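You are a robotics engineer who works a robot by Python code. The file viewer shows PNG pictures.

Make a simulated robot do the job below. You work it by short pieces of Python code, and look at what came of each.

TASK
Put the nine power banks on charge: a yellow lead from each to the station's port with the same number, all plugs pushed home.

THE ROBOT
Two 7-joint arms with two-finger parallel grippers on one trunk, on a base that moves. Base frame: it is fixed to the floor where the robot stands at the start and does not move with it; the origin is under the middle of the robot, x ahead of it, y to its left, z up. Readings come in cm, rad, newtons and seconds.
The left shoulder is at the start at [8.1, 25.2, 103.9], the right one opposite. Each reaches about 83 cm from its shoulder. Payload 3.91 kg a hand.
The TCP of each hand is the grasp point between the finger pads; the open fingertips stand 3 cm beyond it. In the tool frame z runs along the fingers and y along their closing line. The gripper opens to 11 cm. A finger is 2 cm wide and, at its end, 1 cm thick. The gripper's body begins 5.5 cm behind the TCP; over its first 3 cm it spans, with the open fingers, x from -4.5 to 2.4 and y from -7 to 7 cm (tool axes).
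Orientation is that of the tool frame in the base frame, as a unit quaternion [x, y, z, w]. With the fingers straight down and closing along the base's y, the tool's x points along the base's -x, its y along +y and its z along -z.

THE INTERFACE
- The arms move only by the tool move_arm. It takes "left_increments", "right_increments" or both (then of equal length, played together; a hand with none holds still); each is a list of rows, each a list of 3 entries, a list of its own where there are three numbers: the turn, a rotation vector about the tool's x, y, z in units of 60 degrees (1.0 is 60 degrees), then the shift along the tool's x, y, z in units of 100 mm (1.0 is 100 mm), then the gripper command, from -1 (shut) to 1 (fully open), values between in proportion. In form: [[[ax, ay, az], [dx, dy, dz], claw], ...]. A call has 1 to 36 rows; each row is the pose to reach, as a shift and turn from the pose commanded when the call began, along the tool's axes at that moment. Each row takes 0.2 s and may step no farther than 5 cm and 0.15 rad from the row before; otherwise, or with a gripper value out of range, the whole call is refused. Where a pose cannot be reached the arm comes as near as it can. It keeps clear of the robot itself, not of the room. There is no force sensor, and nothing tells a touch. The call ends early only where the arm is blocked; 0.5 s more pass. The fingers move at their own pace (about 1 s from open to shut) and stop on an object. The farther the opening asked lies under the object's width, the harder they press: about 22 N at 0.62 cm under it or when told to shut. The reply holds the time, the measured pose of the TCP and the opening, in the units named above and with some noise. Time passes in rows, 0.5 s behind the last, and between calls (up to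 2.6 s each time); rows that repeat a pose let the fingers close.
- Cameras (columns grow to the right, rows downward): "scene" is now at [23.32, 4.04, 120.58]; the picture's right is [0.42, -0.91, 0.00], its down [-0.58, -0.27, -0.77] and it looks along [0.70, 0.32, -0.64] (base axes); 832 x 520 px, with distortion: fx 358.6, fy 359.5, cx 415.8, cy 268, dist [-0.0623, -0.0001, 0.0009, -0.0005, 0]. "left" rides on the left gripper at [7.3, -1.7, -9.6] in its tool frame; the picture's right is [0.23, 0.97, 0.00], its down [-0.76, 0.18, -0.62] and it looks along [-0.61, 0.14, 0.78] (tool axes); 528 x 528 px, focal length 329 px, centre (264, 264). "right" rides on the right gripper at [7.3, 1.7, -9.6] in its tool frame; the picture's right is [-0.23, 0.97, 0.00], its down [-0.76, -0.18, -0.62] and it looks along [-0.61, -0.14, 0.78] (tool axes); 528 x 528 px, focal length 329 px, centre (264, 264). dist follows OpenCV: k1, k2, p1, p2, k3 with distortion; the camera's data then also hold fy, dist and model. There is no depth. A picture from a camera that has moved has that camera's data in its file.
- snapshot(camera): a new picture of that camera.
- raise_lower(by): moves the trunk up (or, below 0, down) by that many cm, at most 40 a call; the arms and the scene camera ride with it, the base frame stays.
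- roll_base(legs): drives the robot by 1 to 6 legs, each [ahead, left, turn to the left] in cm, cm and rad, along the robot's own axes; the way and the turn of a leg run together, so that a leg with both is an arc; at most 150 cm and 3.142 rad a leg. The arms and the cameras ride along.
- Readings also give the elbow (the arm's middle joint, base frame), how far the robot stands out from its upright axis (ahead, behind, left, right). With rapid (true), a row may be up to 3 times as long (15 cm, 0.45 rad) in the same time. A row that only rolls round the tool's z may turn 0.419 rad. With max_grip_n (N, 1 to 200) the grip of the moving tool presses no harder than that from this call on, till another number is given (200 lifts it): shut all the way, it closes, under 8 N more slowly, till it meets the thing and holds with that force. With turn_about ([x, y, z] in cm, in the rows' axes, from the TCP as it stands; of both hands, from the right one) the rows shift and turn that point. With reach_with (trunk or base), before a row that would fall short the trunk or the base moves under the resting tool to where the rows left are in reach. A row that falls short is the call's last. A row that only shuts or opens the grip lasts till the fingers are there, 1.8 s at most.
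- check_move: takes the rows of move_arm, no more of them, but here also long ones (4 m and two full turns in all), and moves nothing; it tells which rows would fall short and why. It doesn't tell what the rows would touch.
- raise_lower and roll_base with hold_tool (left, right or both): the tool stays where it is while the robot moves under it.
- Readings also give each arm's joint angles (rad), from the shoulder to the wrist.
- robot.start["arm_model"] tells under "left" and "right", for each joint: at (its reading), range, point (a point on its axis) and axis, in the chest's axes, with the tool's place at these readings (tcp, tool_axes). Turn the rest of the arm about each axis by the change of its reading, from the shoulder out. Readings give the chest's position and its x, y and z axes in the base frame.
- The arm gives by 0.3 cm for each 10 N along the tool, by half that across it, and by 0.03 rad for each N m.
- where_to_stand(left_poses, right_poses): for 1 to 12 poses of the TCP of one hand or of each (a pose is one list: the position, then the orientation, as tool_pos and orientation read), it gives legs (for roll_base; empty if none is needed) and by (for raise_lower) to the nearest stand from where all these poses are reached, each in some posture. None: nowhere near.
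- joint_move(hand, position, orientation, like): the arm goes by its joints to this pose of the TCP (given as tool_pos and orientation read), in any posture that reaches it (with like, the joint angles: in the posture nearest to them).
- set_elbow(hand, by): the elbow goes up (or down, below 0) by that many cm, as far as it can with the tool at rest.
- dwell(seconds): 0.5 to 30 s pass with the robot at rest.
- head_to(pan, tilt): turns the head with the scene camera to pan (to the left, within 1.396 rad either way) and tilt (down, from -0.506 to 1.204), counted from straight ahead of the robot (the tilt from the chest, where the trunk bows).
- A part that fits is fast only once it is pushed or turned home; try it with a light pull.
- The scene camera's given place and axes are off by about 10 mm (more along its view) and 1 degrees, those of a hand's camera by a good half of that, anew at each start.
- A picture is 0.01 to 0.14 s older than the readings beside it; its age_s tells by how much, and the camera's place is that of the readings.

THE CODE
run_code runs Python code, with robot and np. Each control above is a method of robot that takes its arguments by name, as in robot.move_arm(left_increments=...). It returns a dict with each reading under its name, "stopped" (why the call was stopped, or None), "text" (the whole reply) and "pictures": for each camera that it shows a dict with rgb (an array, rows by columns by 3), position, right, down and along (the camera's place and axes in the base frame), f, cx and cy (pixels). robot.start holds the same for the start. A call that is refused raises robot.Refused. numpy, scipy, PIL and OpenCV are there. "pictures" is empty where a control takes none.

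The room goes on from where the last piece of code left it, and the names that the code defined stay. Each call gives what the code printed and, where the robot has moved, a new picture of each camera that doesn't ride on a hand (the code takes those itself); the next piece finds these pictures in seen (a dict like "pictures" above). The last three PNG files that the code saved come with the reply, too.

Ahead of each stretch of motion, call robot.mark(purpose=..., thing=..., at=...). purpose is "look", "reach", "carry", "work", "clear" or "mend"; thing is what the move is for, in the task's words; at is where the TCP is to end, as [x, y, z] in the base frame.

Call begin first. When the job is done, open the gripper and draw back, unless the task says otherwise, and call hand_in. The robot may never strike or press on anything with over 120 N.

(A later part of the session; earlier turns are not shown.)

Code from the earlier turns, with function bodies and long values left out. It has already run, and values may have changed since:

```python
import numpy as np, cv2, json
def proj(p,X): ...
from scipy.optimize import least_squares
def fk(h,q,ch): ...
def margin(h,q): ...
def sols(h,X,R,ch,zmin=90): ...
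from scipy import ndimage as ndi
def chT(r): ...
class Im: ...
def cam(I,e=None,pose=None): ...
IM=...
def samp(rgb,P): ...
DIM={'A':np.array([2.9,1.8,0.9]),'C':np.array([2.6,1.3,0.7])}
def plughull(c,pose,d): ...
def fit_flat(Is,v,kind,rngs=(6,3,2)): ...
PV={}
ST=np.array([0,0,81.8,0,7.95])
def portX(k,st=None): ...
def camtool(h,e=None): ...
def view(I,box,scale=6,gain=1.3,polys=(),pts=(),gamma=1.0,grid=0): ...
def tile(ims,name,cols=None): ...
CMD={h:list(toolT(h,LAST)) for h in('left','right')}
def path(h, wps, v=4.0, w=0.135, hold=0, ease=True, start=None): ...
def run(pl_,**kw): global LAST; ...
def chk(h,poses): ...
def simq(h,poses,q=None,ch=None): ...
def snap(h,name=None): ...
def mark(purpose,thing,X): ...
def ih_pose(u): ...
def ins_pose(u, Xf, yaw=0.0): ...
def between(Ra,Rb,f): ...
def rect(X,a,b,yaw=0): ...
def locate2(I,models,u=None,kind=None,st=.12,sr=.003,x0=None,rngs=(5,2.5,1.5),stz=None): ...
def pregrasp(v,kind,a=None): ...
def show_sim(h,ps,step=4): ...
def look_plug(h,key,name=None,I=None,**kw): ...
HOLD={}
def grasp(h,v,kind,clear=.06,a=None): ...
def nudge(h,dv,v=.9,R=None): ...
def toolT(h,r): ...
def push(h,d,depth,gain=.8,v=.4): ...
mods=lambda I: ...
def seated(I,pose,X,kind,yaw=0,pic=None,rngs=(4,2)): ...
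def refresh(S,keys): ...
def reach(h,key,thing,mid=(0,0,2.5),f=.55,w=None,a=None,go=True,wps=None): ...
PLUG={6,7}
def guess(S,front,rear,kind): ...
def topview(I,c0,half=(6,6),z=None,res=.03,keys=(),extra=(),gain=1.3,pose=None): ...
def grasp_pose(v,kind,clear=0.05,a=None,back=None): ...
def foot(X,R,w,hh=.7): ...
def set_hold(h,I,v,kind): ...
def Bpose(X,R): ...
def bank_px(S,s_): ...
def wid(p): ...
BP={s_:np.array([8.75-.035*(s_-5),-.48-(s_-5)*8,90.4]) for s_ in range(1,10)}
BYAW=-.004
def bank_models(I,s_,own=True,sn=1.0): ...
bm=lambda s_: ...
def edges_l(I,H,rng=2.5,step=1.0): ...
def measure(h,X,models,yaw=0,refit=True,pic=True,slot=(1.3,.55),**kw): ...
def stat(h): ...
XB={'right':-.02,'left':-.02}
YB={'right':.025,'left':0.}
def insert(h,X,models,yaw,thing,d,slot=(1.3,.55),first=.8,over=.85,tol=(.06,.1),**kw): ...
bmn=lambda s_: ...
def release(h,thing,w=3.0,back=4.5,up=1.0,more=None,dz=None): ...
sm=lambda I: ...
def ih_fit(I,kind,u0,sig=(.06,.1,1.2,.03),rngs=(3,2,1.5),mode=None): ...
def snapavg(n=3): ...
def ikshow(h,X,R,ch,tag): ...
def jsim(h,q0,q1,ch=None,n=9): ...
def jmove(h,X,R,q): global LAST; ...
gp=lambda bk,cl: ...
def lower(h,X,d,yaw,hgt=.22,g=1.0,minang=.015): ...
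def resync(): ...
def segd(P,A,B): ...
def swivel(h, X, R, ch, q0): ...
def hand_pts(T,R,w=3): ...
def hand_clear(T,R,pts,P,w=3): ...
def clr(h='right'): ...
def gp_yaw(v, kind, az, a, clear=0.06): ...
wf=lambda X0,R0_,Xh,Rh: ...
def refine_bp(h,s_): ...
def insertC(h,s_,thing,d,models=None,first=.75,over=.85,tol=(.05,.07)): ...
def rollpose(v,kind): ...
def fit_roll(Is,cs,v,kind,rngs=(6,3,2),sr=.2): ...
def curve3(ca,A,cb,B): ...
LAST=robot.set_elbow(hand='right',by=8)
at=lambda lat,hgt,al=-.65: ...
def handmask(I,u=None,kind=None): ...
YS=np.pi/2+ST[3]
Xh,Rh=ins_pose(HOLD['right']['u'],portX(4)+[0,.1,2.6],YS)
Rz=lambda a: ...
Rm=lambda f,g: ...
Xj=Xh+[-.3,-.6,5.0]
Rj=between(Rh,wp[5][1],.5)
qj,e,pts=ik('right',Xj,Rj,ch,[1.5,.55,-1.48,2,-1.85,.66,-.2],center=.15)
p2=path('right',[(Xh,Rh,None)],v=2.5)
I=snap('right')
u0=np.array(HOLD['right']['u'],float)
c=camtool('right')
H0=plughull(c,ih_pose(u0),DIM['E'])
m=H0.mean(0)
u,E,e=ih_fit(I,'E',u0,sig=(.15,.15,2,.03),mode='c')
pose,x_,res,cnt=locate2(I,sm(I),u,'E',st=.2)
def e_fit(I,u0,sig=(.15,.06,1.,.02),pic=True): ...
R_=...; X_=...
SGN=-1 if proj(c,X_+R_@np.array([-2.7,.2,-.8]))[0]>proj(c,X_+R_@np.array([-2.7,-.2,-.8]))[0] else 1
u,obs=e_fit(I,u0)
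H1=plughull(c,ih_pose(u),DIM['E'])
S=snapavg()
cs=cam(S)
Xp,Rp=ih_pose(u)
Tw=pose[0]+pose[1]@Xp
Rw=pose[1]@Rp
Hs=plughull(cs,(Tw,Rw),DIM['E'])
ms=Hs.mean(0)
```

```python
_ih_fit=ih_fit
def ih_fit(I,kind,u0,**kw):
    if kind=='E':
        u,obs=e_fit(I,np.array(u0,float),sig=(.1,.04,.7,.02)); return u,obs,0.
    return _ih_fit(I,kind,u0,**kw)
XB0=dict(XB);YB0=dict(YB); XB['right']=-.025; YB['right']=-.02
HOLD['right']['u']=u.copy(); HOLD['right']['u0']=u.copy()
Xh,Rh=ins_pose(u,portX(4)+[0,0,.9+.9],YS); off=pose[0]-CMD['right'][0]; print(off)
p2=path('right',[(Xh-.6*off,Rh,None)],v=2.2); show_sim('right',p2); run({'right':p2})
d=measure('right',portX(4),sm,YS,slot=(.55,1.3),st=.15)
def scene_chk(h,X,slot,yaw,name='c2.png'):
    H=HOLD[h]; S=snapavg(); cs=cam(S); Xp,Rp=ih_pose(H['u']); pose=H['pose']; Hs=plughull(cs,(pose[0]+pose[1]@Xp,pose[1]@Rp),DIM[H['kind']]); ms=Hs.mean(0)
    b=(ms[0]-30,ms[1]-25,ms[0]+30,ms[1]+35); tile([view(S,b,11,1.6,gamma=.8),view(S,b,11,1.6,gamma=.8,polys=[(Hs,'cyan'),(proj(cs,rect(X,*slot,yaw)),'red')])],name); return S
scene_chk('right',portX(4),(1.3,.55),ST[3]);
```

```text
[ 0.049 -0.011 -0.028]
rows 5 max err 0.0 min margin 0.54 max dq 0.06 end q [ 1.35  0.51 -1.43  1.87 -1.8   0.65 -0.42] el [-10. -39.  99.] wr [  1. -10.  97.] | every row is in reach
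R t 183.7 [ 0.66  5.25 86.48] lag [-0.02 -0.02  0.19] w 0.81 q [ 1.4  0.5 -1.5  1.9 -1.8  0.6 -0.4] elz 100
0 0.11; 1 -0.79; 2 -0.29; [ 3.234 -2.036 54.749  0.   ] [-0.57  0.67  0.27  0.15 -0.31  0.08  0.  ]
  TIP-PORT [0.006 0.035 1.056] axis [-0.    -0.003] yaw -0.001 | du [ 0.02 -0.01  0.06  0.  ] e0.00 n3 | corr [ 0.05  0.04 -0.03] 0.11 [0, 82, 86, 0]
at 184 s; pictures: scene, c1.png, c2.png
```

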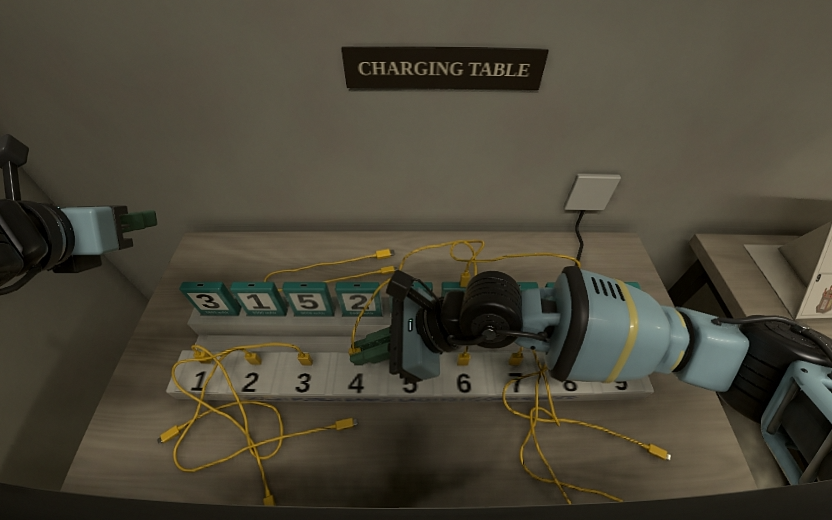

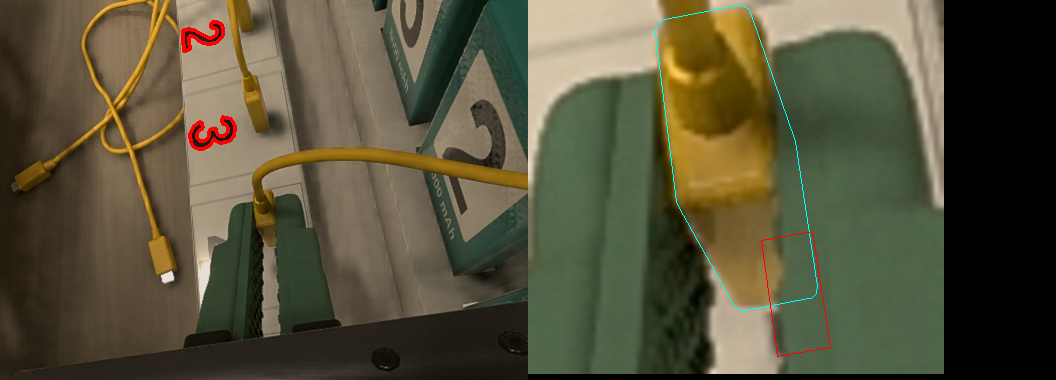

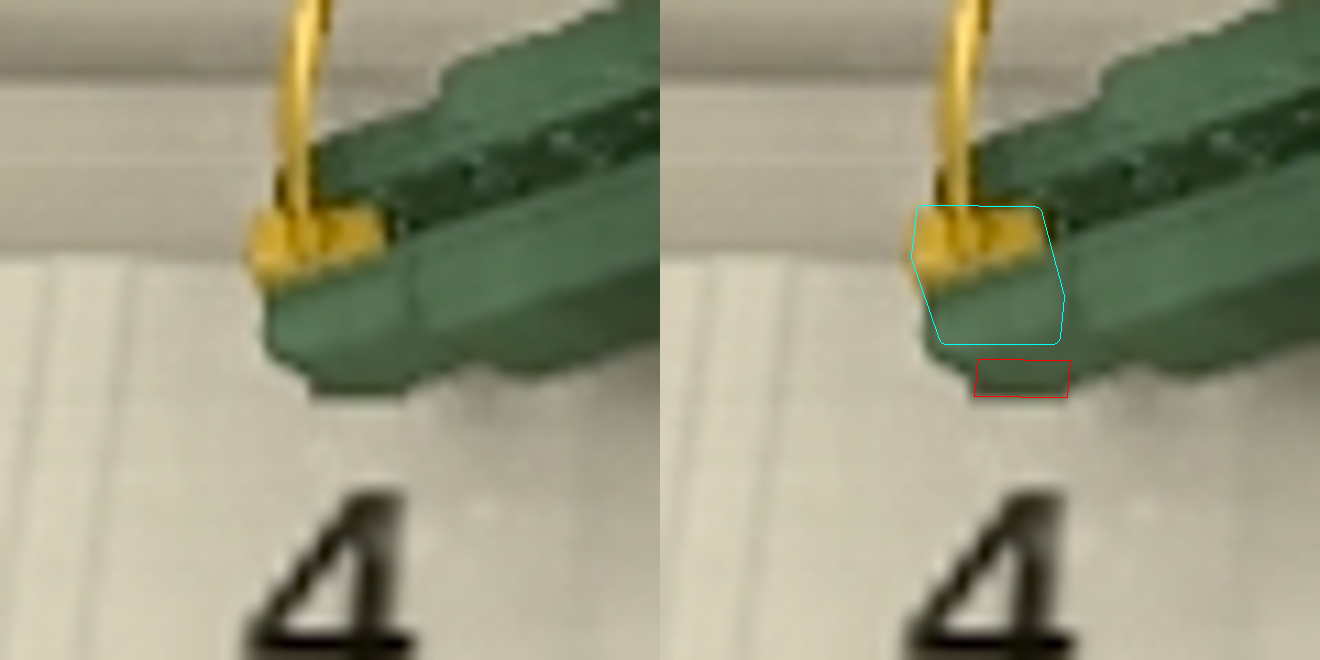

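```python
x3,im3=seated(HOLD['right']['Il'],HOLD['right']['pose'],portX(3),'A',ST[3]); print(x3); tile([im3],'c3.png')
ok=insert('right',portX(4),sm,YS,'large plug of the lead for power bank 4, into port 4',d,slot=(.55,1.3),tol=(.05,.08),st=.15); print(ok)
scene_chk('right',portX(4),(1.3,.55),ST[3]);
```

```text
[-0.056  0.003  0.06 ]
R t 184.2 [ 0.72  5.31 85.42] lag [ 0.07  0.09 -0.04] w 0.81 q [ 1.4  0.5 -1.5  1.9 -1.8  0.6 -0.4] elz 99
0 0.35; 1 -1.43; 2 1.36; [ 3.249 -1.986 55.685  0.   ] [-0.09  1.67 -1.36  0.3   0.94  1.42  0.  ]
  TIP-PORT [-0.    -0.023  0.085] axis [ 0.    -0.018] yaw -0.002 | du [0.03 0.04 0.99 0.  ] e0.00 n3 | corr [-0.02 -0.03  0.08] 0.14 [0, 82, 86, 0]
R t 185.5 [ 0.68  5.23 85.  ] lag [0.05 0.01 0.43] w 0.81 q [ 1.4  0.5 -1.5  1.8 -1.8  0.6 -0.5] elz 99
0 0.35; 1 -1.33; 2 0.25; [ 3.252 -2.022 55.124  0.   ] [-0.69  1.38 -0.22  0.33  0.04  0.62  0.  ]
  TIP-PORT [ 0.005 -0.072 -0.29 ] axis [ 0.003 -0.008] yaw -0.002 | du [0.03 0.   0.43 0.  ] e0.00 n3 | corr [ 0.01 -0.03  0.1 ] 0.12 [0, 82, 86, 3]
R t 186.5 [ 0.64  5.22 84.62] lag [ 0.01 -0.    1.  ] w 0.81 q [ 1.3  0.5 -1.5  1.8 -1.8  0.6 -0.5] elz 99
0 0.37; 1 -0.67; 2 0.34; [ 3.245 -2.017 54.978  0.   ] [-0.39  0.86 -0.24  0.26  0.17  0.41  0.  ]
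  TIP-PORT [ 0.016 -0.068 -0.778] axis [ 0.006 -0.001] yaw -0.002 | du [0.03 0.01 0.29 0.  ] e0.00 n3 | corr [ 0.06 -0.04 -0.03] 0.16 [0, 75, 86, 12]
lag 0.97
R t 187.4 [ 0.62  5.26 84.66] lag [-0.01  0.04 -0.03] w 0.81 q [ 1.3  0.5 -1.5  1.8 -1.8  0.6 -0.4] elz 99
0 0.33; 1 -0.47; 2 0.39; [ 3.24  -2.014 54.955  0.   ] [-0.24  0.67 -0.29  0.22  0.23  0.38  0.  ]
  TIP-PORT [ 0.012 -0.09  -0.76 ] axis [ 0.003 -0.015] yaw -0.004 | du [0.02 0.01 0.26 0.  ] e0.00 n3 | corr [ 0.08 -0.05 -0.01] 0.12 [0, 68, 86, 4]
HOME -0.778 -0.76
True
at 187 s; pictures: scene, c3.png, c1.png, c2.png
```

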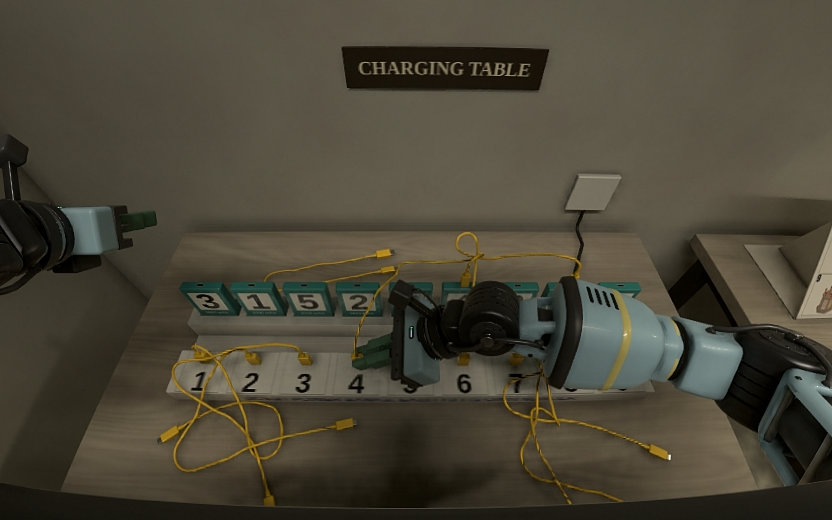

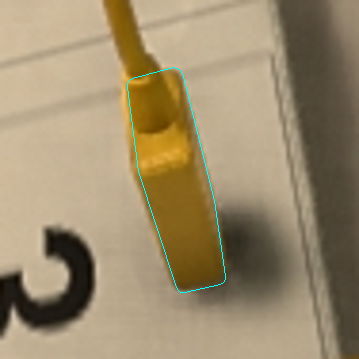

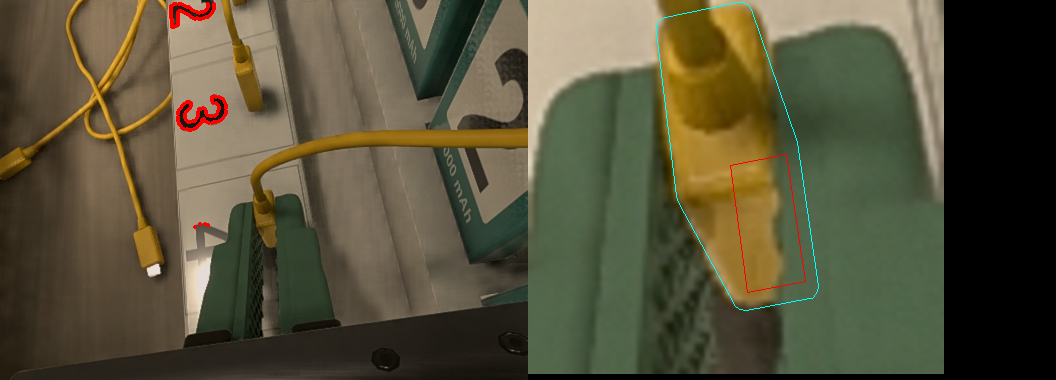

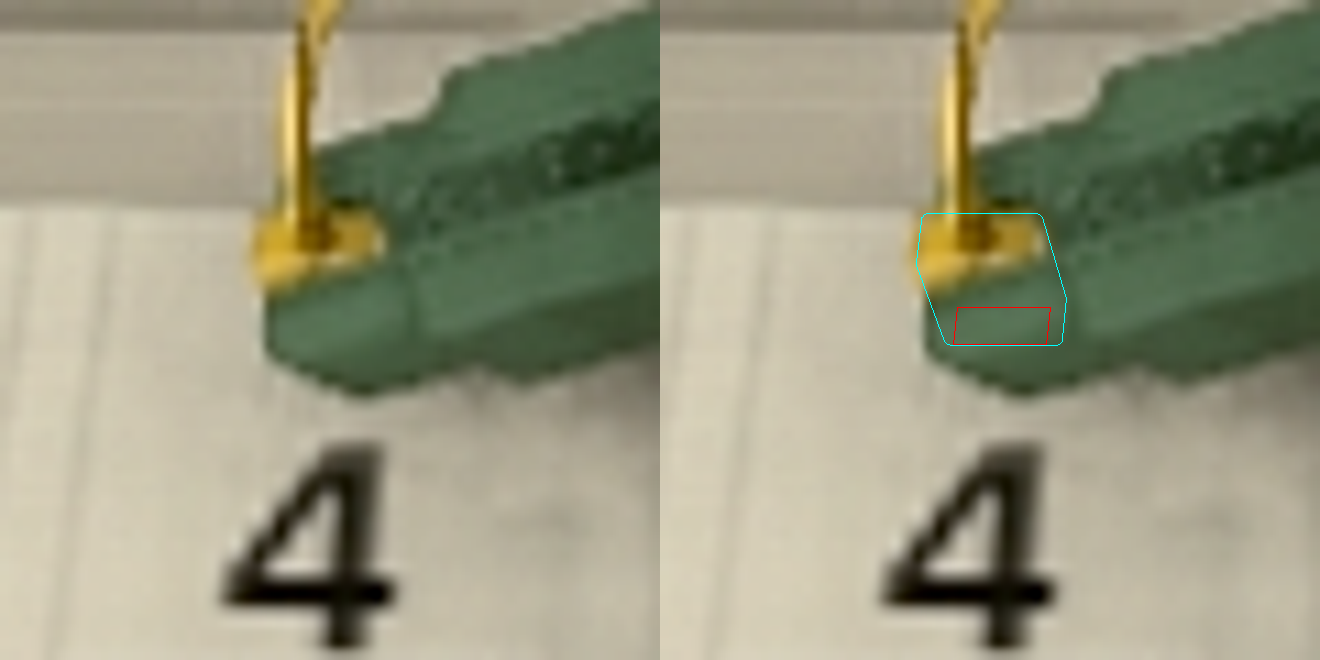

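```python
XB.update(XB0);YB.update(YB0); PLUG.add(4)
S6=IM['S6']; S=IM['S20']
for k,fr,re in(('La_C',(161,439.5),(180,429)),('Lb_C',(354,422),(336,426)),('Lc_C',(271,506),(269,493)),('Rb_C',(665,454),(648,446))):
    v=guess(S,fr,re,'C'); v2,Es,e=fit_flat([S],v,'C',(4,2,2)); print(k,v,v2,round(e,2)); PV[k]=v2
ch=chT(LAST)
for h,k in(('right','Rb_C'),('right','Ra_C'),('right','Rc_C'),('left','La_C'),('left','Lc_C'),('left','Lb_C'),('left','BL_C'),('left','BL_A')):
    Xg,Rg=grasp_pose(PV[k],k[-1],a=55); print(k,PV[k],Xg.round(0))
    for m_,q,el in sols(h,Xg,Rg,ch): print('    ',round(m_,2),q.round(1),el.round(0))
for h,s_ in(('right',7),('right',9),('right',5),('left',1),('left',2),('left',3),('left',4)):
    X,R=ins_pose(np.array([3.0,-2.5,55,0]),BP[s_],BYAW); print(h,s_,X.round(0))
    for m_,q,el in sols(h,X,R,ch): print('    ',round(m_,2),q.round(1),el.round(0))
tile([view(S6,(0,150,832,520),2.2,1.2)],'c1.png')
```

```text
La_C [-10.286  36.264   2.157] [-10.158  36.224   2.213] 0.26
Lb_C [-7.357  8.037 -1.351] [-7.219  8.099 -1.344] 0.34
Lc_C [-18.71   17.87   -2.771] [-18.91   17.32   -2.504] 0.96
Rb_C [-12.828 -37.407  -2.077] [-12.937 -37.39   -2.092] 0.27
Rb_C [-12.937 -37.39   -2.092] [-11. -35.  81.]
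     0.28 [ 1.8  1.  -2.   2.2 -1.9  1.7  0.3] [-14. -52. 111.]
     0.17 [ 1.8  0.9 -2.1  2.2  1.3 -1.7 -2.8] [-13. -51. 112.]
Ra_C [-26.934 -27.621  -2.498] [-25. -26.  81.]
     0.08 [ 1.6  0.9 -2.   2.4 -1.8  1.6  1.1] [-13. -49. 106.]
     0.08 [ 1.5  0.9 -2.   2.4  1.3 -1.6 -2.1] [-13. -49. 106.]
Rc_C [-22.839 -40.499  -1.873] [-22. -38.  81.]
     0.0 [ 1.7  1.2 -2.2  2.5  0.9 -1.8 -2.8] [-20. -55. 110.]
La_C [-10.158  36.224   2.213] [-8. 34. 81.]
     0.31 [ 1.8  0.9 -2.   2.1 -1.8  1.7  0.3] [-13.  50. 111.]
     0.17 [ 1.8  0.9 -2.1  2.1  1.4 -1.7 -2.8] [-12.  50. 112.]
Lc_C [-18.91   17.32   -2.504] [-17.  19.  81.]
     0.26 [ 1.3  1.1 -1.6  2.2 -1.6  1.2  1.7] [-19.  53. 106.]
     0.26 [ 1.3  1.1 -1.5  2.2  1.6 -1.2 -1.4] [-20.  53. 105.]
Lb_C [-7.219  8.099 -1.344] [-8. 11. 81.]
     0.2 [ 1.8  0.9 -2.1  2.3 -2.5  0.6 -2.7] [-12.  49. 110.]
     0.2 [ 1.3  1.  -1.6  2.3  0.8 -0.8  0.1] [-18.  51. 104.]
BL_C [21.456  2.816 -1.354] [21.  6. 81.]
     0.66 [ 1.3  0.3 -1.   1.1 -1.8  1.1  2.3] [-7. 33. 99.]
     0.79 [ 1.5  0.4 -1.4  1.1  1.6 -0.9 -0.8] [ -5.  35. 103.]
BL_A [25.543  3.776 -1.358] [25.  7. 81.]
     0.69 [ 1.6  0.3 -1.5  0.9 -1.3  0.9  2.1] [ -3.  31. 106.]
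     0.68 [ 1.5  0.3 -1.3  0.9  1.6 -1.  -1. ] [ -4.  31. 103.]
right 7 [  6. -16.  93.]
     0.0 [ 2.1  0.6 -2.2  2.4 -2.9  1.5  2.1] [ -6. -43. 119.]
     0.14 [ 1.6  0.8 -1.6  2.4  0.1 -1.6 -1.5] [-11. -47. 106.]
     0.14 [ 1.7  0.8 -1.7  2.4  0.2 -1.6 -1.5] [-10. -47. 108.]
right 9 [  6. -32.  93.]
     0.01 [ 0.3  0.7 -0.   2.4 -2.9  1.3  0.5] [-34. -46.  90.]
     0.11 [ 1.5  1.4 -1.6  2.4  0.2 -1.  -1.6] [-25. -57. 112.]
right 5 [ 6. -0. 93.]
     0.31 [ 2.1  0.1 -2.1  2.1 -2.6  1.6  2.2] [ -1. -26. 120.]
     0.33 [ 2.   0.2 -2.   2.1  0.5 -1.7 -1.1] [ -1. -28. 115.]
left 1 [ 6. 32. 93.]
     0.0 [ 0.3  0.7 -0.1  2.4 -2.9  1.3  0.5] [-33.  46.  91.]
     0.11 [ 1.5  1.4 -1.6  2.4  0.2 -1.1 -1.6] [-25.  57. 112.]
left 2 [ 6. 24. 93.]
     0.09 [ 1.6  1.1 -1.6  2.4  0.1 -1.3 -1.6] [-17.  53. 109.]
left 3 [ 6. 16. 93.]
     0.0 [ 2.1  0.6 -2.2  2.4 -2.9  1.5  2.1] [ -6.  42. 119.]
     0.14 [ 1.6  0.8 -1.6  2.4  0.1 -1.6 -1.5] [-11.  46. 106.]
     0.14 [ 1.7  0.8 -1.7  2.4  0.2 -1.6 -1.5] [-10.  46. 108.]
left 4 [ 6.  8. 93.]
     0.15 [ 2.1  0.3 -2.1  2.3 -2.7  1.6  2.2] [ -2.  34. 119.]
     0.26 [ 1.8  0.5 -1.9  2.3  0.3 -1.7 -1.2] [ -4.  37. 111.]
     0.26 [ 1.5  0.5 -1.6  2.3  0.1 -1.7 -1.6] [ -7.  38. 103.]
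at 187 s; pictures: c1.png
```

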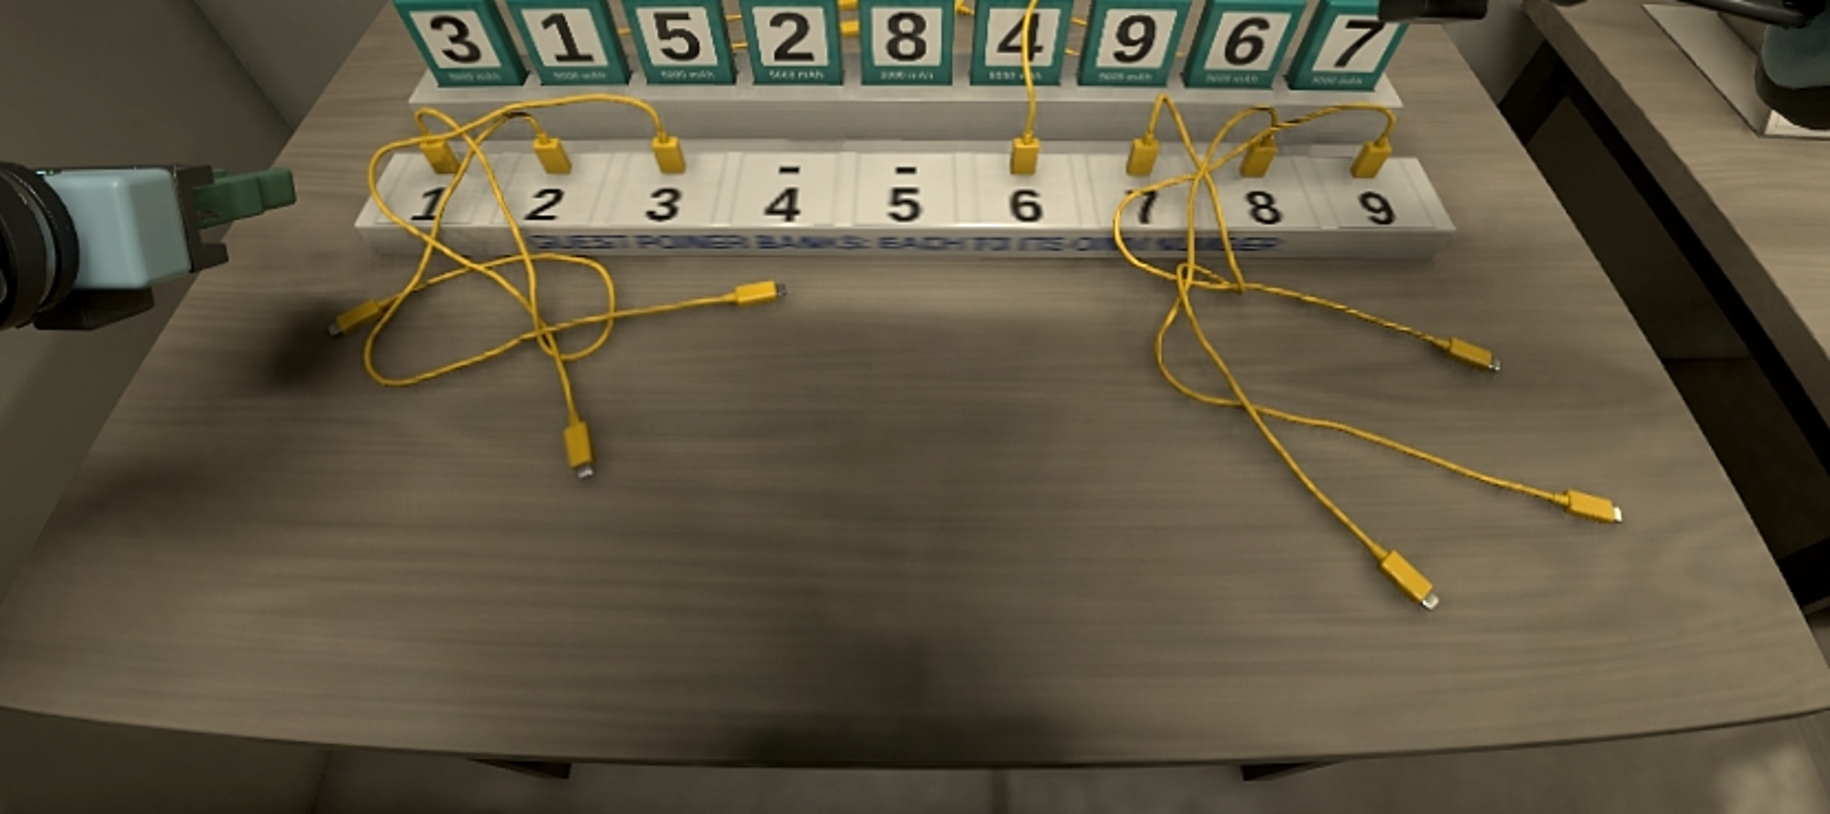

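```python
ch=chT(LAST); uC=np.array(HOLD['left']['u']) if 'left' in HOLD else None; print(uC)
BT=np.array([[x,y,90.3] for x in(8,10) for y in np.arange(-36,36,1.)])
def farm(pts,P=BT): return min(segd(p,pts[3],pts[5]) for p in P)
P4={'pickC':grasp_pose(PV['BL_C'],'C',a=55),'insC':ins_pose(np.array([3.05,-2.3,55,0]),BP[3],BYAW),'hovC':ins_pose(np.array([3.05,-2.3,55,0]),BP[3]+[0,0,4],BYAW),'pickA':grasp_pose(PV['BL_A'],'A',a=55),'insA':ins_pose(np.array([3.2,-2.3,55,0]),portX(5),ST[3])}
for k,(X,R) in P4.items():
    print(k,X.round(1))
    seen_=set()
    for m_,q,el in sols('left',X,R,ch):
        if np.sign(q[5]) in seen_: continue
        seen_.add(np.sign(q[5])); sw=sorted(swivel('left',X,R,ch,q),key=lambda a:a[1][3][2])
        for q,pts in sw[::max(1,len(sw)//6)]: print('    ',round(margin('left',q),2),q.round(1),pts[3].round(0),'fa',round(farm(pts),1))
        print('    --')
```

```text
[ 3.215 -2.466 52.459  0.024]
pickC [20.8  5.6 81.2]
     0.32 [ 1.1 -0.1 -0.2  1.1 -2.5  1.5  2. ] [-12.  22.  92.] fa 4.9
     0.03 [ 1.1 -0.3  0.1  1.1 -2.8  1.6  1.9] [-12.  17.  93.] fa 5.1
     0.64 [ 1.2  0.2 -0.8  1.1 -2.   1.3  2.3] [-9. 31. 96.] fa 6.1
     0.64 [ 1.4  0.4 -1.2  1.1 -1.7  1.   2.4] [ -7.  34. 100.] fa 7.6
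     0.66 [ 1.7  0.4 -1.7  1.1 -1.3  0.8  2.3] [ -4.  35. 106.] fa 9.3
     0.49 [ 1.9  0.3 -2.1  1.1 -0.9  0.6  2.2] [ -2.  33. 112.] fa 10.2
     0.17 [ 2.   0.2 -2.4  1.1 -0.3  0.5  1.9] [ -1.  31. 116.] fa 10.5
    --
     0.31 [ 1.1 -0.1 -0.1  1.1  0.6 -1.6 -1.1] [-12.  21.  92.] fa 4.9
     0.44 [ 1.1  0.  -0.4  1.1  0.8 -1.5 -1. ] [-11.  25.  93.] fa 5.0
     0.56 [ 1.2  0.2 -0.6  1.1  1.  -1.4 -0.9] [-10.  28.  94.] fa 5.5
     0.74 [ 1.4  0.3 -1.1  1.1  1.4 -1.1 -0.8] [-7. 33. 99.] fa 7.2
     0.8 [ 1.6  0.4 -1.5  1.1  1.7 -0.9 -0.8] [ -5.  35. 104.] fa 8.7
     0.64 [ 1.8  0.4 -1.9  1.1  2.1 -0.6 -0.9] [ -3.  34. 110.] fa 9.9
     0.25 [ 2.   0.3 -2.3  1.1  2.6 -0.5 -1.1] [ -2.  32. 114.] fa 10.4
    --
insC [ 6.5 15.5 93.1]
     0.0 [ 2.1  0.6 -2.2  2.4 -2.9  1.5  2.1] [ -6.  43. 118.] fa 21.8
     0.0 [ 2.1  0.6 -2.2  2.4 -2.9  1.5  2.1] [ -6.  43. 118.] fa 21.8
    --
     0.11 [ 0.4  0.  -0.4  2.4 -0.3 -1.5 -2.9] [-31.  24.  84.] fa 21.8
     0.14 [ 0.6  0.3 -0.6  2.4 -0.2 -1.6 -2.5] [-26.  34.  86.] fa 21.8
     0.14 [ 0.9  0.6 -0.9  2.4 -0.  -1.6 -2.1] [-19.  43.  93.] fa 21.8
     0.14 [ 1.3  0.8 -1.4  2.4  0.1 -1.6 -1.7] [-13.  46. 101.] fa 21.8
     0.14 [ 1.7  0.8 -1.7  2.4  0.2 -1.6 -1.4] [-10.  46. 108.] fa 21.8
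     0.14 [ 2.1  0.6 -2.2  2.4  0.3 -1.5 -1.1] [ -6.  43. 118.] fa 21.8
    --
hovC [ 6.5 15.5 97.1]
     0.04 [ 1.8  0.8 -1.8  2.4 -2.8  1.6  1.7] [ -9.  46. 112.] fa 24.5
     0.07 [ 2.   0.8 -1.9  2.4 -2.8  1.6  1.8] [ -8.  46. 115.] fa 24.5
     0.08 [ 2.   0.7 -2.   2.4 -2.8  1.5  1.9] [ -7.  45. 117.] fa 24.5
     0.09 [ 2.2  0.7 -2.1  2.4 -2.8  1.5  2. ] [ -7.  44. 120.] fa 24.5
     0.09 [ 2.3  0.6 -2.3  2.4 -2.7  1.4  2.1] [ -6.  42. 124.] fa 24.5
     0.09 [ 2.4  0.5 -2.4  2.4 -2.7  1.4  2.2] [ -6.  39. 127.] fa 24.5
     0.07 [ 2.5  0.4 -2.5  2.4 -2.7  1.3  2.4] [ -6.  36. 131.] fa 24.5
    --
     0.09 [ 0.5 -0.  -0.4  2.4 -0.3 -1.6 -2.9] [-27.  24.  84.] fa 24.2
     0.09 [ 0.8  0.4 -0.6  2.4 -0.1 -1.7 -2.4] [-21.  36.  88.] fa 23.7
     0.09 [ 1.1  0.7 -1.   2.4  0.1 -1.7 -2. ] [-16.  43.  96.] fa 23.4
     0.09 [ 1.5  0.8 -1.4  2.4  0.2 -1.7 -1.7] [-11.  46. 105.] fa 24.3
     0.09 [ 1.8  0.8 -1.8  2.4  0.3 -1.6 -1.4] [ -9.  46. 113.] fa 24.5
     0.09 [ 2.3  0.6 -2.2  2.4  0.4 -1.5 -1.1] [ -6.  43. 123.] fa 24.5
    --
pickA [24.9  6.7 81.2]
     0.27 [ 1.2 -0.1 -0.1  0.9 -2.6  1.5  1.9] [-8. 21. 96.] fa 6.2
     0.04 [ 1.2 -0.2  0.2  0.9 -2.8  1.5  1.8] [-8. 18. 97.] fa 6.4
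     0.57 [ 1.4  0.2 -0.8  0.9 -1.9  1.2  2.1] [-6. 28. 99.] fa 7.4
     0.67 [ 1.5  0.3 -1.3  0.9 -1.5  1.   2.2] [ -4.  31. 103.] fa 9.2
     0.69 [ 1.7  0.3 -1.7  0.9 -1.1  0.8  2.1] [ -3.  31. 107.] fa 10.6
     0.46 [ 1.9  0.2 -2.1  0.9 -0.6  0.7  1.9] [ -2.  30. 111.] fa 11.9
     0.09 [ 2.   0.1 -2.5  0.9 -0.1  0.7  1.7] [ -1.  27. 114.] fa 12.6
    --
     0.3 [ 1.2 -0.1 -0.1  0.9  0.6 -1.5 -1.2] [-8. 21. 96.] fa 6.2
     0.2 [ 1.2 -0.2  0.2  0.9  0.3 -1.5 -1.3] [-8. 19. 97.] fa 6.4
     0.1 [ 1.3 -0.3  0.4  0.9  0.1 -1.5 -1.4] [-8. 16. 98.] fa 6.8
     0.6 [ 1.4  0.2 -0.9  0.9  1.3 -1.2 -1. ] [ -6.  29. 100.] fa 7.7
     0.68 [ 1.5  0.3 -1.3  0.9  1.7 -1.  -1. ] [ -4.  31. 103.] fa 9.2
     0.68 [ 1.7  0.3 -1.8  0.9  2.1 -0.8 -1.1] [ -3.  31. 108.] fa 11.0
     0.23 [ 1.9  0.2 -2.2  0.9  2.6 -0.7 -1.3] [ -1.  30. 112.] fa 12.1
    --
insA [-1.9 -0.4 84.4]
     0.08 [ 1.8 -0.  -2.2  2.1 -2.8  1.8  2.3] [ -2.  22. 109.] fa 20.6
     0.13 [ 1.9 -0.  -2.2  2.1 -2.7  1.8  2.4] [ -2.  21. 111.] fa 21.4
     0.18 [ 1.9 -0.1 -2.3  2.1 -2.7  1.8  2.5] [ -1.  20. 113.] fa 22.1
     0.18 [ 1.9 -0.1 -2.3  2.1 -2.7  1.8  2.5] [ -1.  20. 113.] fa 22.1
     0.23 [ 2.  -0.1 -2.3  2.1 -2.6  1.7  2.5] [ -2.  18. 114.] fa 22.7
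     0.21 [ 2.  -0.2 -2.4  2.1 -2.6  1.7  2.6] [ -2.  17. 116.] fa 23.3
     0.17 [ 2.1 -0.2 -2.4  2.1 -2.5  1.6  2.7] [ -2.  15. 117.] fa 23.8
     0.11 [ 2.1 -0.3 -2.4  2.1 -2.5  1.6  2.7] [ -3.  13. 119.] fa 24.2
     0.05 [ 2.2 -0.3 -2.5  2.1 -2.5  1.6  2.8] [ -4.  12. 120.] fa 24.7
    --
     0.42 [ 0.4  0.  -1.   2.1 -0.7 -1.5 -2.3] [-32.  24.  83.] fa 25.9
     0.4 [ 0.6  0.1 -1.2  2.1 -0.6 -1.6 -2.1] [-27.  27.  84.] fa 25.9
     0.28 [ 0.8  0.2 -1.3  2.1 -0.5 -1.7 -1.9] [-21.  29.  86.] fa 25.9
     0.17 [ 1.1  0.2 -1.6  2.1 -0.3 -1.8 -1.7] [-14.  30.  90.] fa 22.3
     0.11 [ 1.4  0.2 -1.9  2.1 -0.  -1.9 -1.3] [-6. 28. 98.] fa 16.6
     0.15 [ 1.7  0.1 -2.1  2.1  0.3 -1.9 -0.9] [ -2.  24. 106.] fa 19.1
     0.2 [ 2.  -0.2 -2.4  2.1  0.6 -1.7 -0.5] [ -2.  16. 116.] fa 23.4
    --
at 187 s; pictures: none, as the robot has not moved
```

```python
X,R=CMD['right']; Rg9=grasp_pose(PV['Rb_C'],'C',a=55)[1]
more=[(np.array([-3.,-3,94.]),between(R,Rg9,.12),3.0),(np.array([-9.,-20,101.]),between(R,Rg9,.4),2.8)]
wp_=[(X-2.2*R[:,2]+[0,0,.2],R,3.),(X-4.5*R[:,2]+[0,0,1.],R,3.)]+more
pp=path('right',wp_,v=2.8,start=(X,R,3.)); show_sim('right',pp)
for (q,e,pts),p in list(zip(simq('right',pp),pp))[::2]: print(p[0].round(1),q.round(1),pts[3].round(0),pts[5].round(0),hand_pts(p[0],p[1])[:,0].max().round(1))
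```

```text
rows 14 max err 0.0 min margin 0.01 max dq 0.11 end q [ 1.86  1.18 -1.36  2.5  -1.4   1.34 -0.04] el [-19. -55. 116.] wr [ -8. -26. 119.] | every row is in reach
[ 0.6  4.4 85.3] [ 1.3  0.5 -1.4  1.9 -1.8  0.6 -0.5] [-10. -40.  99.] [  1. -11.  96.] 6.2
[ 0.5  0.9 89.1] [ 1.4  0.6 -1.4  2.  -1.7  0.7 -0.4] [-10. -43. 101.] [  0. -14. 101.] 6.1
[-2.1 -1.8 92.9] [ 1.5  0.7 -1.4  2.2 -1.8  0.9 -0.2] [-11. -45. 104.] [ -2. -16. 106.] 3.6
[-4.4 -5.6 95.8] [ 1.6  0.8 -1.3  2.3 -1.8  1.  -0. ] [-11. -48. 107.] [ -5. -18. 110.] 1.4
[ -6.2 -10.   98.2] [ 1.7  0.9 -1.3  2.4 -1.6  1.1  0. ] [-13. -50. 110.] [ -6. -20. 114.] -0.3
[ -7.8 -14.9 100. ] [ 1.8  1.  -1.3  2.5 -1.5  1.2  0. ] [-15. -53. 113.] [ -8. -23. 117.] -1.7
[ -8.9 -19.3 100.9] [ 1.8  1.2 -1.3  2.5 -1.4  1.3 -0. ] [-19. -55. 115.] [ -8. -26. 119.] -2.6
at 187 s; pictures: scene
```

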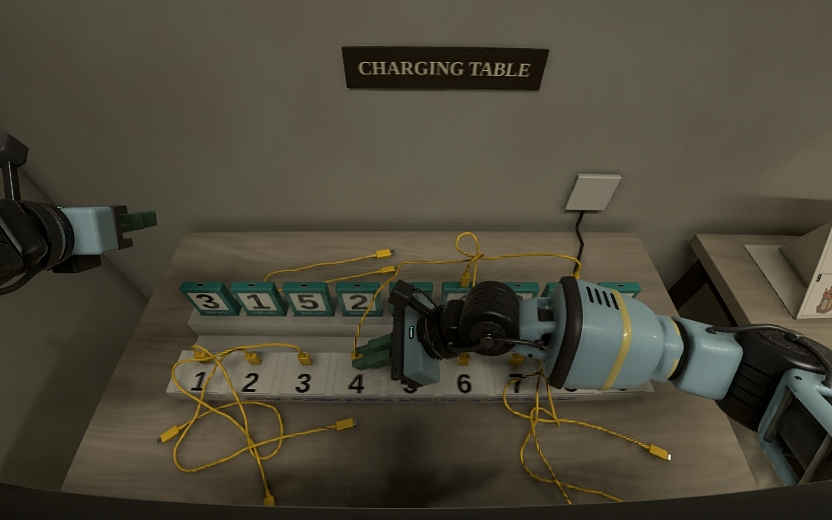

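```python
more=[(np.array([-1.5,-2,94.]),between(R,Rg9,.1),3.0),(np.array([1.,-18,104.]),between(R,Rg9,.35),2.8)]
pp=path('right',wp_[:2]+more,v=2.8,start=(X,R,3.)); show_sim('right',pp)
if 'every row' in chk('right',pp): release('right','large plug of the lead for power bank 4',more=more)
S=snapavg(); IM['S22']=S; I=snap('right','R22'); tile([view(S,(220,190,660,400),4,1.4)],'c1.png'); tile([view(I,(0,0,528,380),2,1.2)],'c2.png')
refresh(S,['BL_C','BL_A'])
```

```text
rows 13 max err 0.0 min margin 0.28 max dq 0.12 end q [ 1.94  1.01 -1.37  2.15 -1.31  1.35 -0.24] el [-14. -52. 117.] wr [  1. -26. 121.] | every row is in reach
R t 190.9 [  0.96 -17.97 104.08] lag [-0.04  0.03  0.08] w 2.82 q [ 1.9  1.  -1.3  2.1 -1.3  1.4 -0.2] elz 115
BL_C [21.456  2.816 -1.354] -> [21.466  3.095 -1.345] 0.37 19
BL_A [25.543  3.776 -1.358] -> [25.633  3.864 -1.316] 0.4 26
at 191 s; pictures: scene, c1.png, c2.png
```

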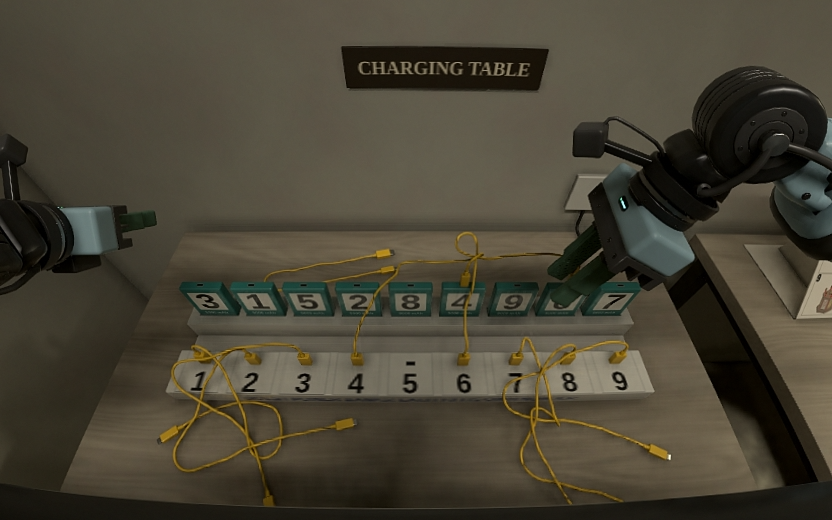

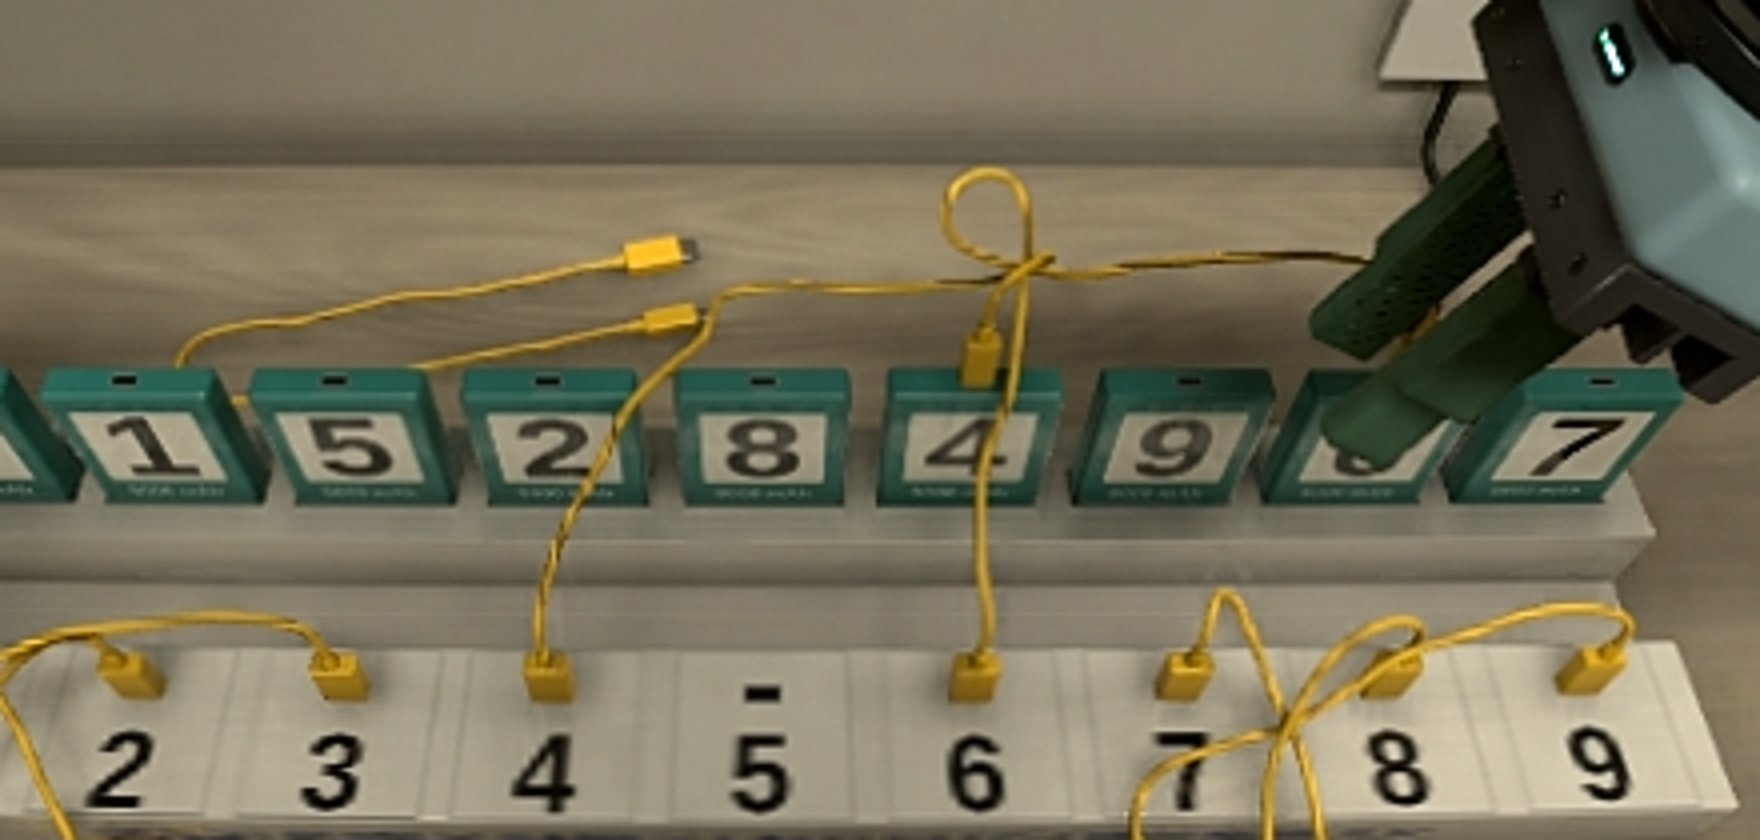

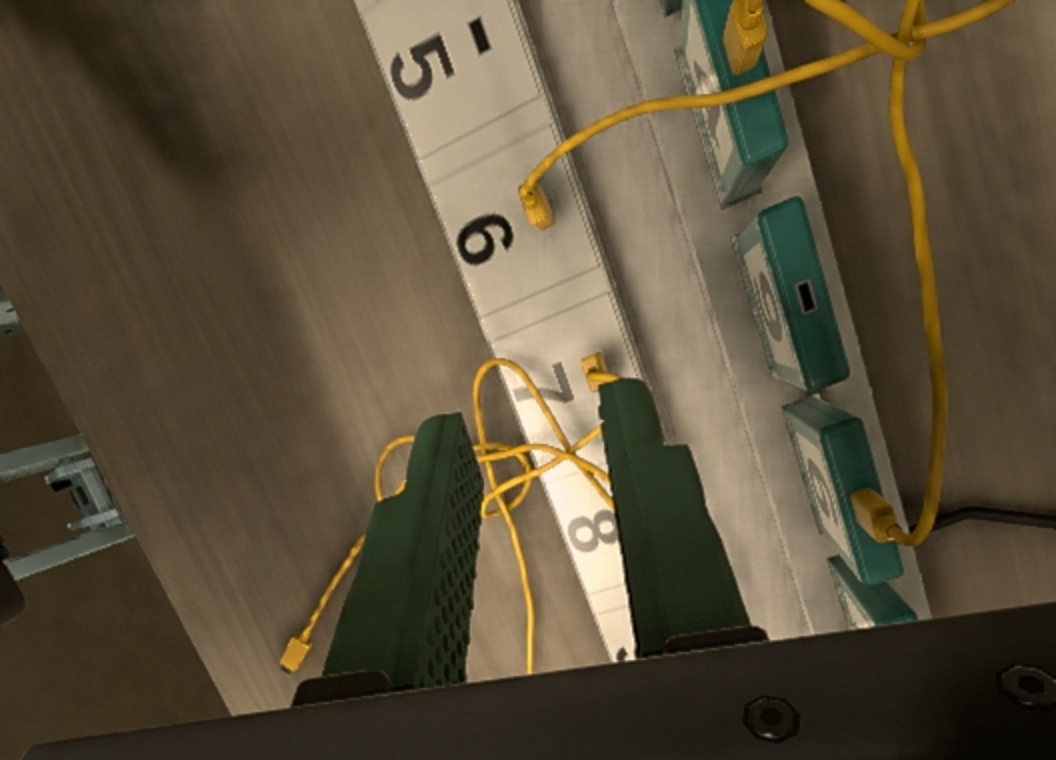

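```python
ch=chT(LAST); q0=np.array(LAST['left_joint angles']); PV['BL_C'][:2]=[21.46,2.9]
Xp,Rg=pregrasp(PV['BL_C'],'C',55); Xj=Xp+[0,1.5,11]
sw=swivel('left',Xj,Rg,ch,[1.8,.4,-1.9,1.2,2.1,-.65,-.9])
for q,pts in sorted(sw,key=lambda a:a[1][3][2])[::3]: print(q.round(2),pts[3].round(0))
qj,pts=min(sw,key=lambda a:abs(a[1][3][2]-114)); print(Xj,qj)
jsim('left',q0,qj,n=13)
# same branch, for comparison
sw2=swivel('left',Xj,Rg,ch,[1.8,.4,-1.9,1.2,-1.,.65,2.2]); q2,_=min(sw2,key=lambda a:abs(a[1][3][2]-114)); print(q2); jsim('left',q0,q2,n=5)
```

```text
[ 1.21 -0.1  -0.07  1.38  0.59 -1.9  -0.95] [-8. 21. 96.]
[ 1.23  0.   -0.19  1.38  0.73 -1.83 -0.86] [-8. 24. 96.]
[ 1.22 -0.24  0.11  1.38  0.36 -1.97 -1.09] [-9. 17. 96.]
[ 1.29  0.19 -0.46  1.38  1.   -1.67 -0.72] [-7. 30. 98.]
[ 1.37  0.32 -0.67  1.38  1.19 -1.53 -0.65] [ -6.  33. 100.]
[ 1.48  0.42 -0.9   1.38  1.36 -1.38 -0.6 ] [ -6.  36. 103.]
[ 1.62  0.49 -1.14  1.38  1.53 -1.23 -0.58] [ -5.  38. 107.]
[ 1.76  0.53 -1.38  1.38  1.69 -1.08 -0.59] [ -5.  39. 111.]
[ 1.86  0.54 -1.54  1.38  1.81 -0.99 -0.61] [ -4.  39. 113.]
[ 2.    0.53 -1.78  1.38  1.99 -0.87 -0.66] [ -4.  39. 117.]
[ 2.13  0.49 -1.99  1.38  2.2  -0.76 -0.75] [ -4.  38. 120.]
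[ 2.24  0.44 -2.19  1.38  2.43 -0.67 -0.88] [ -4.  37. 123.]
[ 2.33  0.37 -2.35  1.38  2.68 -0.61 -1.03] [ -4.  35. 125.]
[20.66   7.884 95.643] [ 1.909  0.542 -1.621  1.382  1.869 -0.95  -0.625]
0.0 tip [ 13.  36. 101.] cam [  7.  38. 114.] wr [ -5.  36. 114.] el [-27.  57. 113.]
0.08 tip [12. 29. 99.] cam [  9.  35. 112.] wr [ -3.  36. 114.] el [-25.  57. 112.]
0.17 tip [ 11.  22. 100.] cam [ 11.  32. 110.] wr [ -0.  36. 113.] el [-23.  56. 111.]
0.25 tip [ 12.  17. 103.] cam [ 13.  30. 110.] wr [  2.  35. 112.] el [-21.  55. 110.]
0.33 tip [ 14.  14. 107.] cam [ 15.  29. 110.] wr [  4.  34. 111.] el [-19.  54. 109.]
0.42 tip [ 18.  13. 110.] cam [ 18.  28. 109.] wr [  6.  32. 110.] el [-17.  52. 109.]
0.5 tip [ 23.  14. 111.] cam [ 20.  28. 108.] wr [  8.  30. 110.] el [-15.  51. 109.]
0.58 tip [ 27.  14. 110.] cam [ 22.  27. 105.] wr [ 10.  29. 110.] el [-13.  49. 109.]
0.67 tip [ 30.  14. 106.] cam [ 22.  26. 103.] wr [ 12.  27. 110.] el [-11.  47. 110.]
0.75 tip [ 31.  13. 101.] cam [ 22.  25. 100.] wr [ 14.  25. 110.] el [ -9.  46. 111.]
0.83 tip [30. 12. 97.] cam [20. 23. 99.] wr [ 15.  23. 110.] el [ -7.  44. 112.]
0.92 tip [26.  9. 94.] cam [18. 21. 99.] wr [ 17.  21. 110.] el [ -6.  42. 113.]
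1.0 tip [21.  6. 93.] cam [16. 19. 99.] wr [ 18.  19. 111.] el [ -4.  39. 114.]
[ 1.907  0.542 -1.618  1.382 -1.275  0.951  2.517]
0.0 tip [ 13.  36. 101.] cam [  7.  38. 114.] wr [ -5.  36. 114.] el [-27.  57. 113.]
0.25 tip [16. 30. 95.] cam [ 13.  38. 107.] wr [  2.  35. 112.] el [-21.  55. 110.]
0.5 tip [18. 22. 92.] cam [ 16.  33. 101.] wr [  8.  30. 110.] el [-15.  51. 109.]
0.75 tip [19. 13. 92.] cam [17. 26. 98.] wr [ 14.  25. 110.] el [ -9.  46. 111.]
1.0 tip [21.  6. 93.] cam [16. 19. 99.] wr [ 18.  19. 111.] el [ -4.  39. 114.]
at 191 s; pictures: none, as the robot has not moved
```

```python
Xj=np.array([13.,11.,102.])
sw=swivel('left',Xj,Rg,ch,[1.9,.6,-1.6,1.7,1.8,-.95,-.6]); qj,pts=min(sw,key=lambda a:abs(a[1][3][2]-115)); print(qj)
jsim('left',q0,qj,n=13)
pl=path('left',[(Xp+[-.5,1.5,11],Rg,2.8),(Xp,Rg,2.8)],start=(Xj,Rg,3.))
for (q,e,pts),p in zip(simq('left',pl,q=qj),pl): hp=hand_pts(p[0],p[1]); print(p[0].round(1),q.round(1),pts[3].round(0),round(farm(pts),1),hand_clear(p[0],p[1],pts,BT).min().round(1),hp[:,0].max().round(1))
```

```text
[ 1.896  0.771 -1.43   1.781  1.743 -1.088 -0.383]
0.0 tip [ 13.  36. 101.] cam [  7.  38. 114.] wr [ -5.  36. 114.] el [-27.  57. 113.]
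0.08 tip [ 11.  29. 100.] cam [  9.  35. 113.] wr [ -3.  36. 114.] el [-26.  57. 112.]
0.17 tip [ 10.  22. 102.] cam [ 10.  32. 112.] wr [ -2.  35. 114.] el [-24.  56. 111.]
0.25 tip [ 10.  17. 106.] cam [ 11.  30. 113.] wr [ -0.  35. 114.] el [-23.  56. 111.]
0.33 tip [ 11.  14. 111.] cam [ 12.  29. 113.] wr [  1.  34. 114.] el [-21.  55. 111.]
0.42 tip [ 14.  14. 115.] cam [ 14.  28. 114.] wr [  2.  32. 114.] el [-19.  54. 110.]
0.5 tip [ 18.  14. 117.] cam [ 15.  28. 113.] wr [  4.  31. 114.] el [-18.  53. 110.]
0.58 tip [ 22.  15. 117.] cam [ 17.  28. 111.] wr [  5.  30. 115.] el [-16.  52. 111.]
0.67 tip [ 24.  16. 114.] cam [ 17.  27. 109.] wr [  6.  28. 115.] el [-14.  51. 111.]
0.75 tip [ 25.  15. 109.] cam [ 16.  26. 107.] wr [  8.  27. 115.] el [-13.  50. 112.]
0.83 tip [ 24.  14. 105.] cam [ 14.  25. 105.] wr [  9.  25. 116.] el [-11.  49. 113.]
0.92 tip [ 19.  12. 101.] cam [ 11.  23. 105.] wr [ 10.  23. 117.] el [-10.  47. 114.]
1.0 tip [ 13.   9. 100.] cam [  9.  22. 106.] wr [ 11.  22. 118.] el [ -8.  46. 115.]
[ 14.4  10.5 101.3] [ 1.9  0.7 -1.4  1.7  1.7 -1.1 -0.4] [ -8.  45. 114.] 25.7 8.2 19.6
[17.4  9.3 99.5] [ 1.8  0.6 -1.4  1.6  1.7 -1.1 -0.5] [ -6.  42. 112.] 23.7 7.7 22.6
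[19.9  8.2 96.6] [ 1.7  0.6 -1.3  1.4  1.7 -1.1 -0.6] [ -5.  40. 110.] 21.1 7.9 25.1
[20.4  7.3 92.7] [ 1.7  0.5 -1.3  1.4  1.6 -1.1 -0.6] [ -5.  39. 108.] 17.9 5.5 25.6
[20.6  6.7 88.7] [ 1.6  0.5 -1.3  1.3  1.6 -1.  -0.6] [ -5.  37. 106.] 14.5 4.2 25.8
[20.7  6.4 85.8] [ 1.5  0.4 -1.3  1.3  1.5 -1.  -0.7] [ -6.  37. 104.] 11.9 3.8 25.8
[20.7  6.4 84.6] [ 1.5  0.4 -1.3  1.2  1.5 -1.  -0.7] [ -6.  36. 103.] 10.9 3.6 25.9
at 191 s; pictures: none, as the robot has not moved
```

```python
qj,pts=min(sw,key=lambda a:abs(a[1][3][2]-118))
mark('reach','small plug of the lead for power bank 5',grasp_pose(PV['BL_C'],'C',a=55)[0]); jmove('left',Xj,Rg,qj)
pl=path('left',[(Xp+[-.5,1.5,11],Rg,2.8),(Xp+[0,0,3],Rg,2.8)],v=3.5); show_sim('left',pl)
if 'every row' in chk('left',pl) and LAST['left_joint angles'][5]<0 and not LAST['stopped']:
    run({'left':pl}); T_,R_,pts,_=fk('left',LAST['left_joint angles'],chT(LAST)); print('forearm',farm(pts))
    I,v=look_plug('left','BL_C')
```

```text
L t 197.8 [ 12.93  11.17 101.99] lag [-0.07  0.17 -0.01] w 2.98 q [ 2.   0.8 -1.5  1.8  1.8 -1.  -0.4] elz 116
rows 7 max err 0.0 min margin 0.79 max dq 0.13 end q [ 1.57  0.45 -1.3   1.29  1.55 -1.04 -0.66] el [ -5.  37. 105.] wr [ 18.  17. 103.] | every row is in reach
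L t 199.6 [20.73  6.46 87.58] lag [ 0.07  0.07 -0.07] w 2.83 q [ 1.7  0.5 -1.6  1.3  1.7 -0.9 -0.7] elz 109
forearm 14.622675027663936
BL_C prior [21.46   2.9   -1.345] hand [21.512  2.969 -1.352 -0.049] med 0.27 99
at 200 s; pictures: scene, c1.png
```

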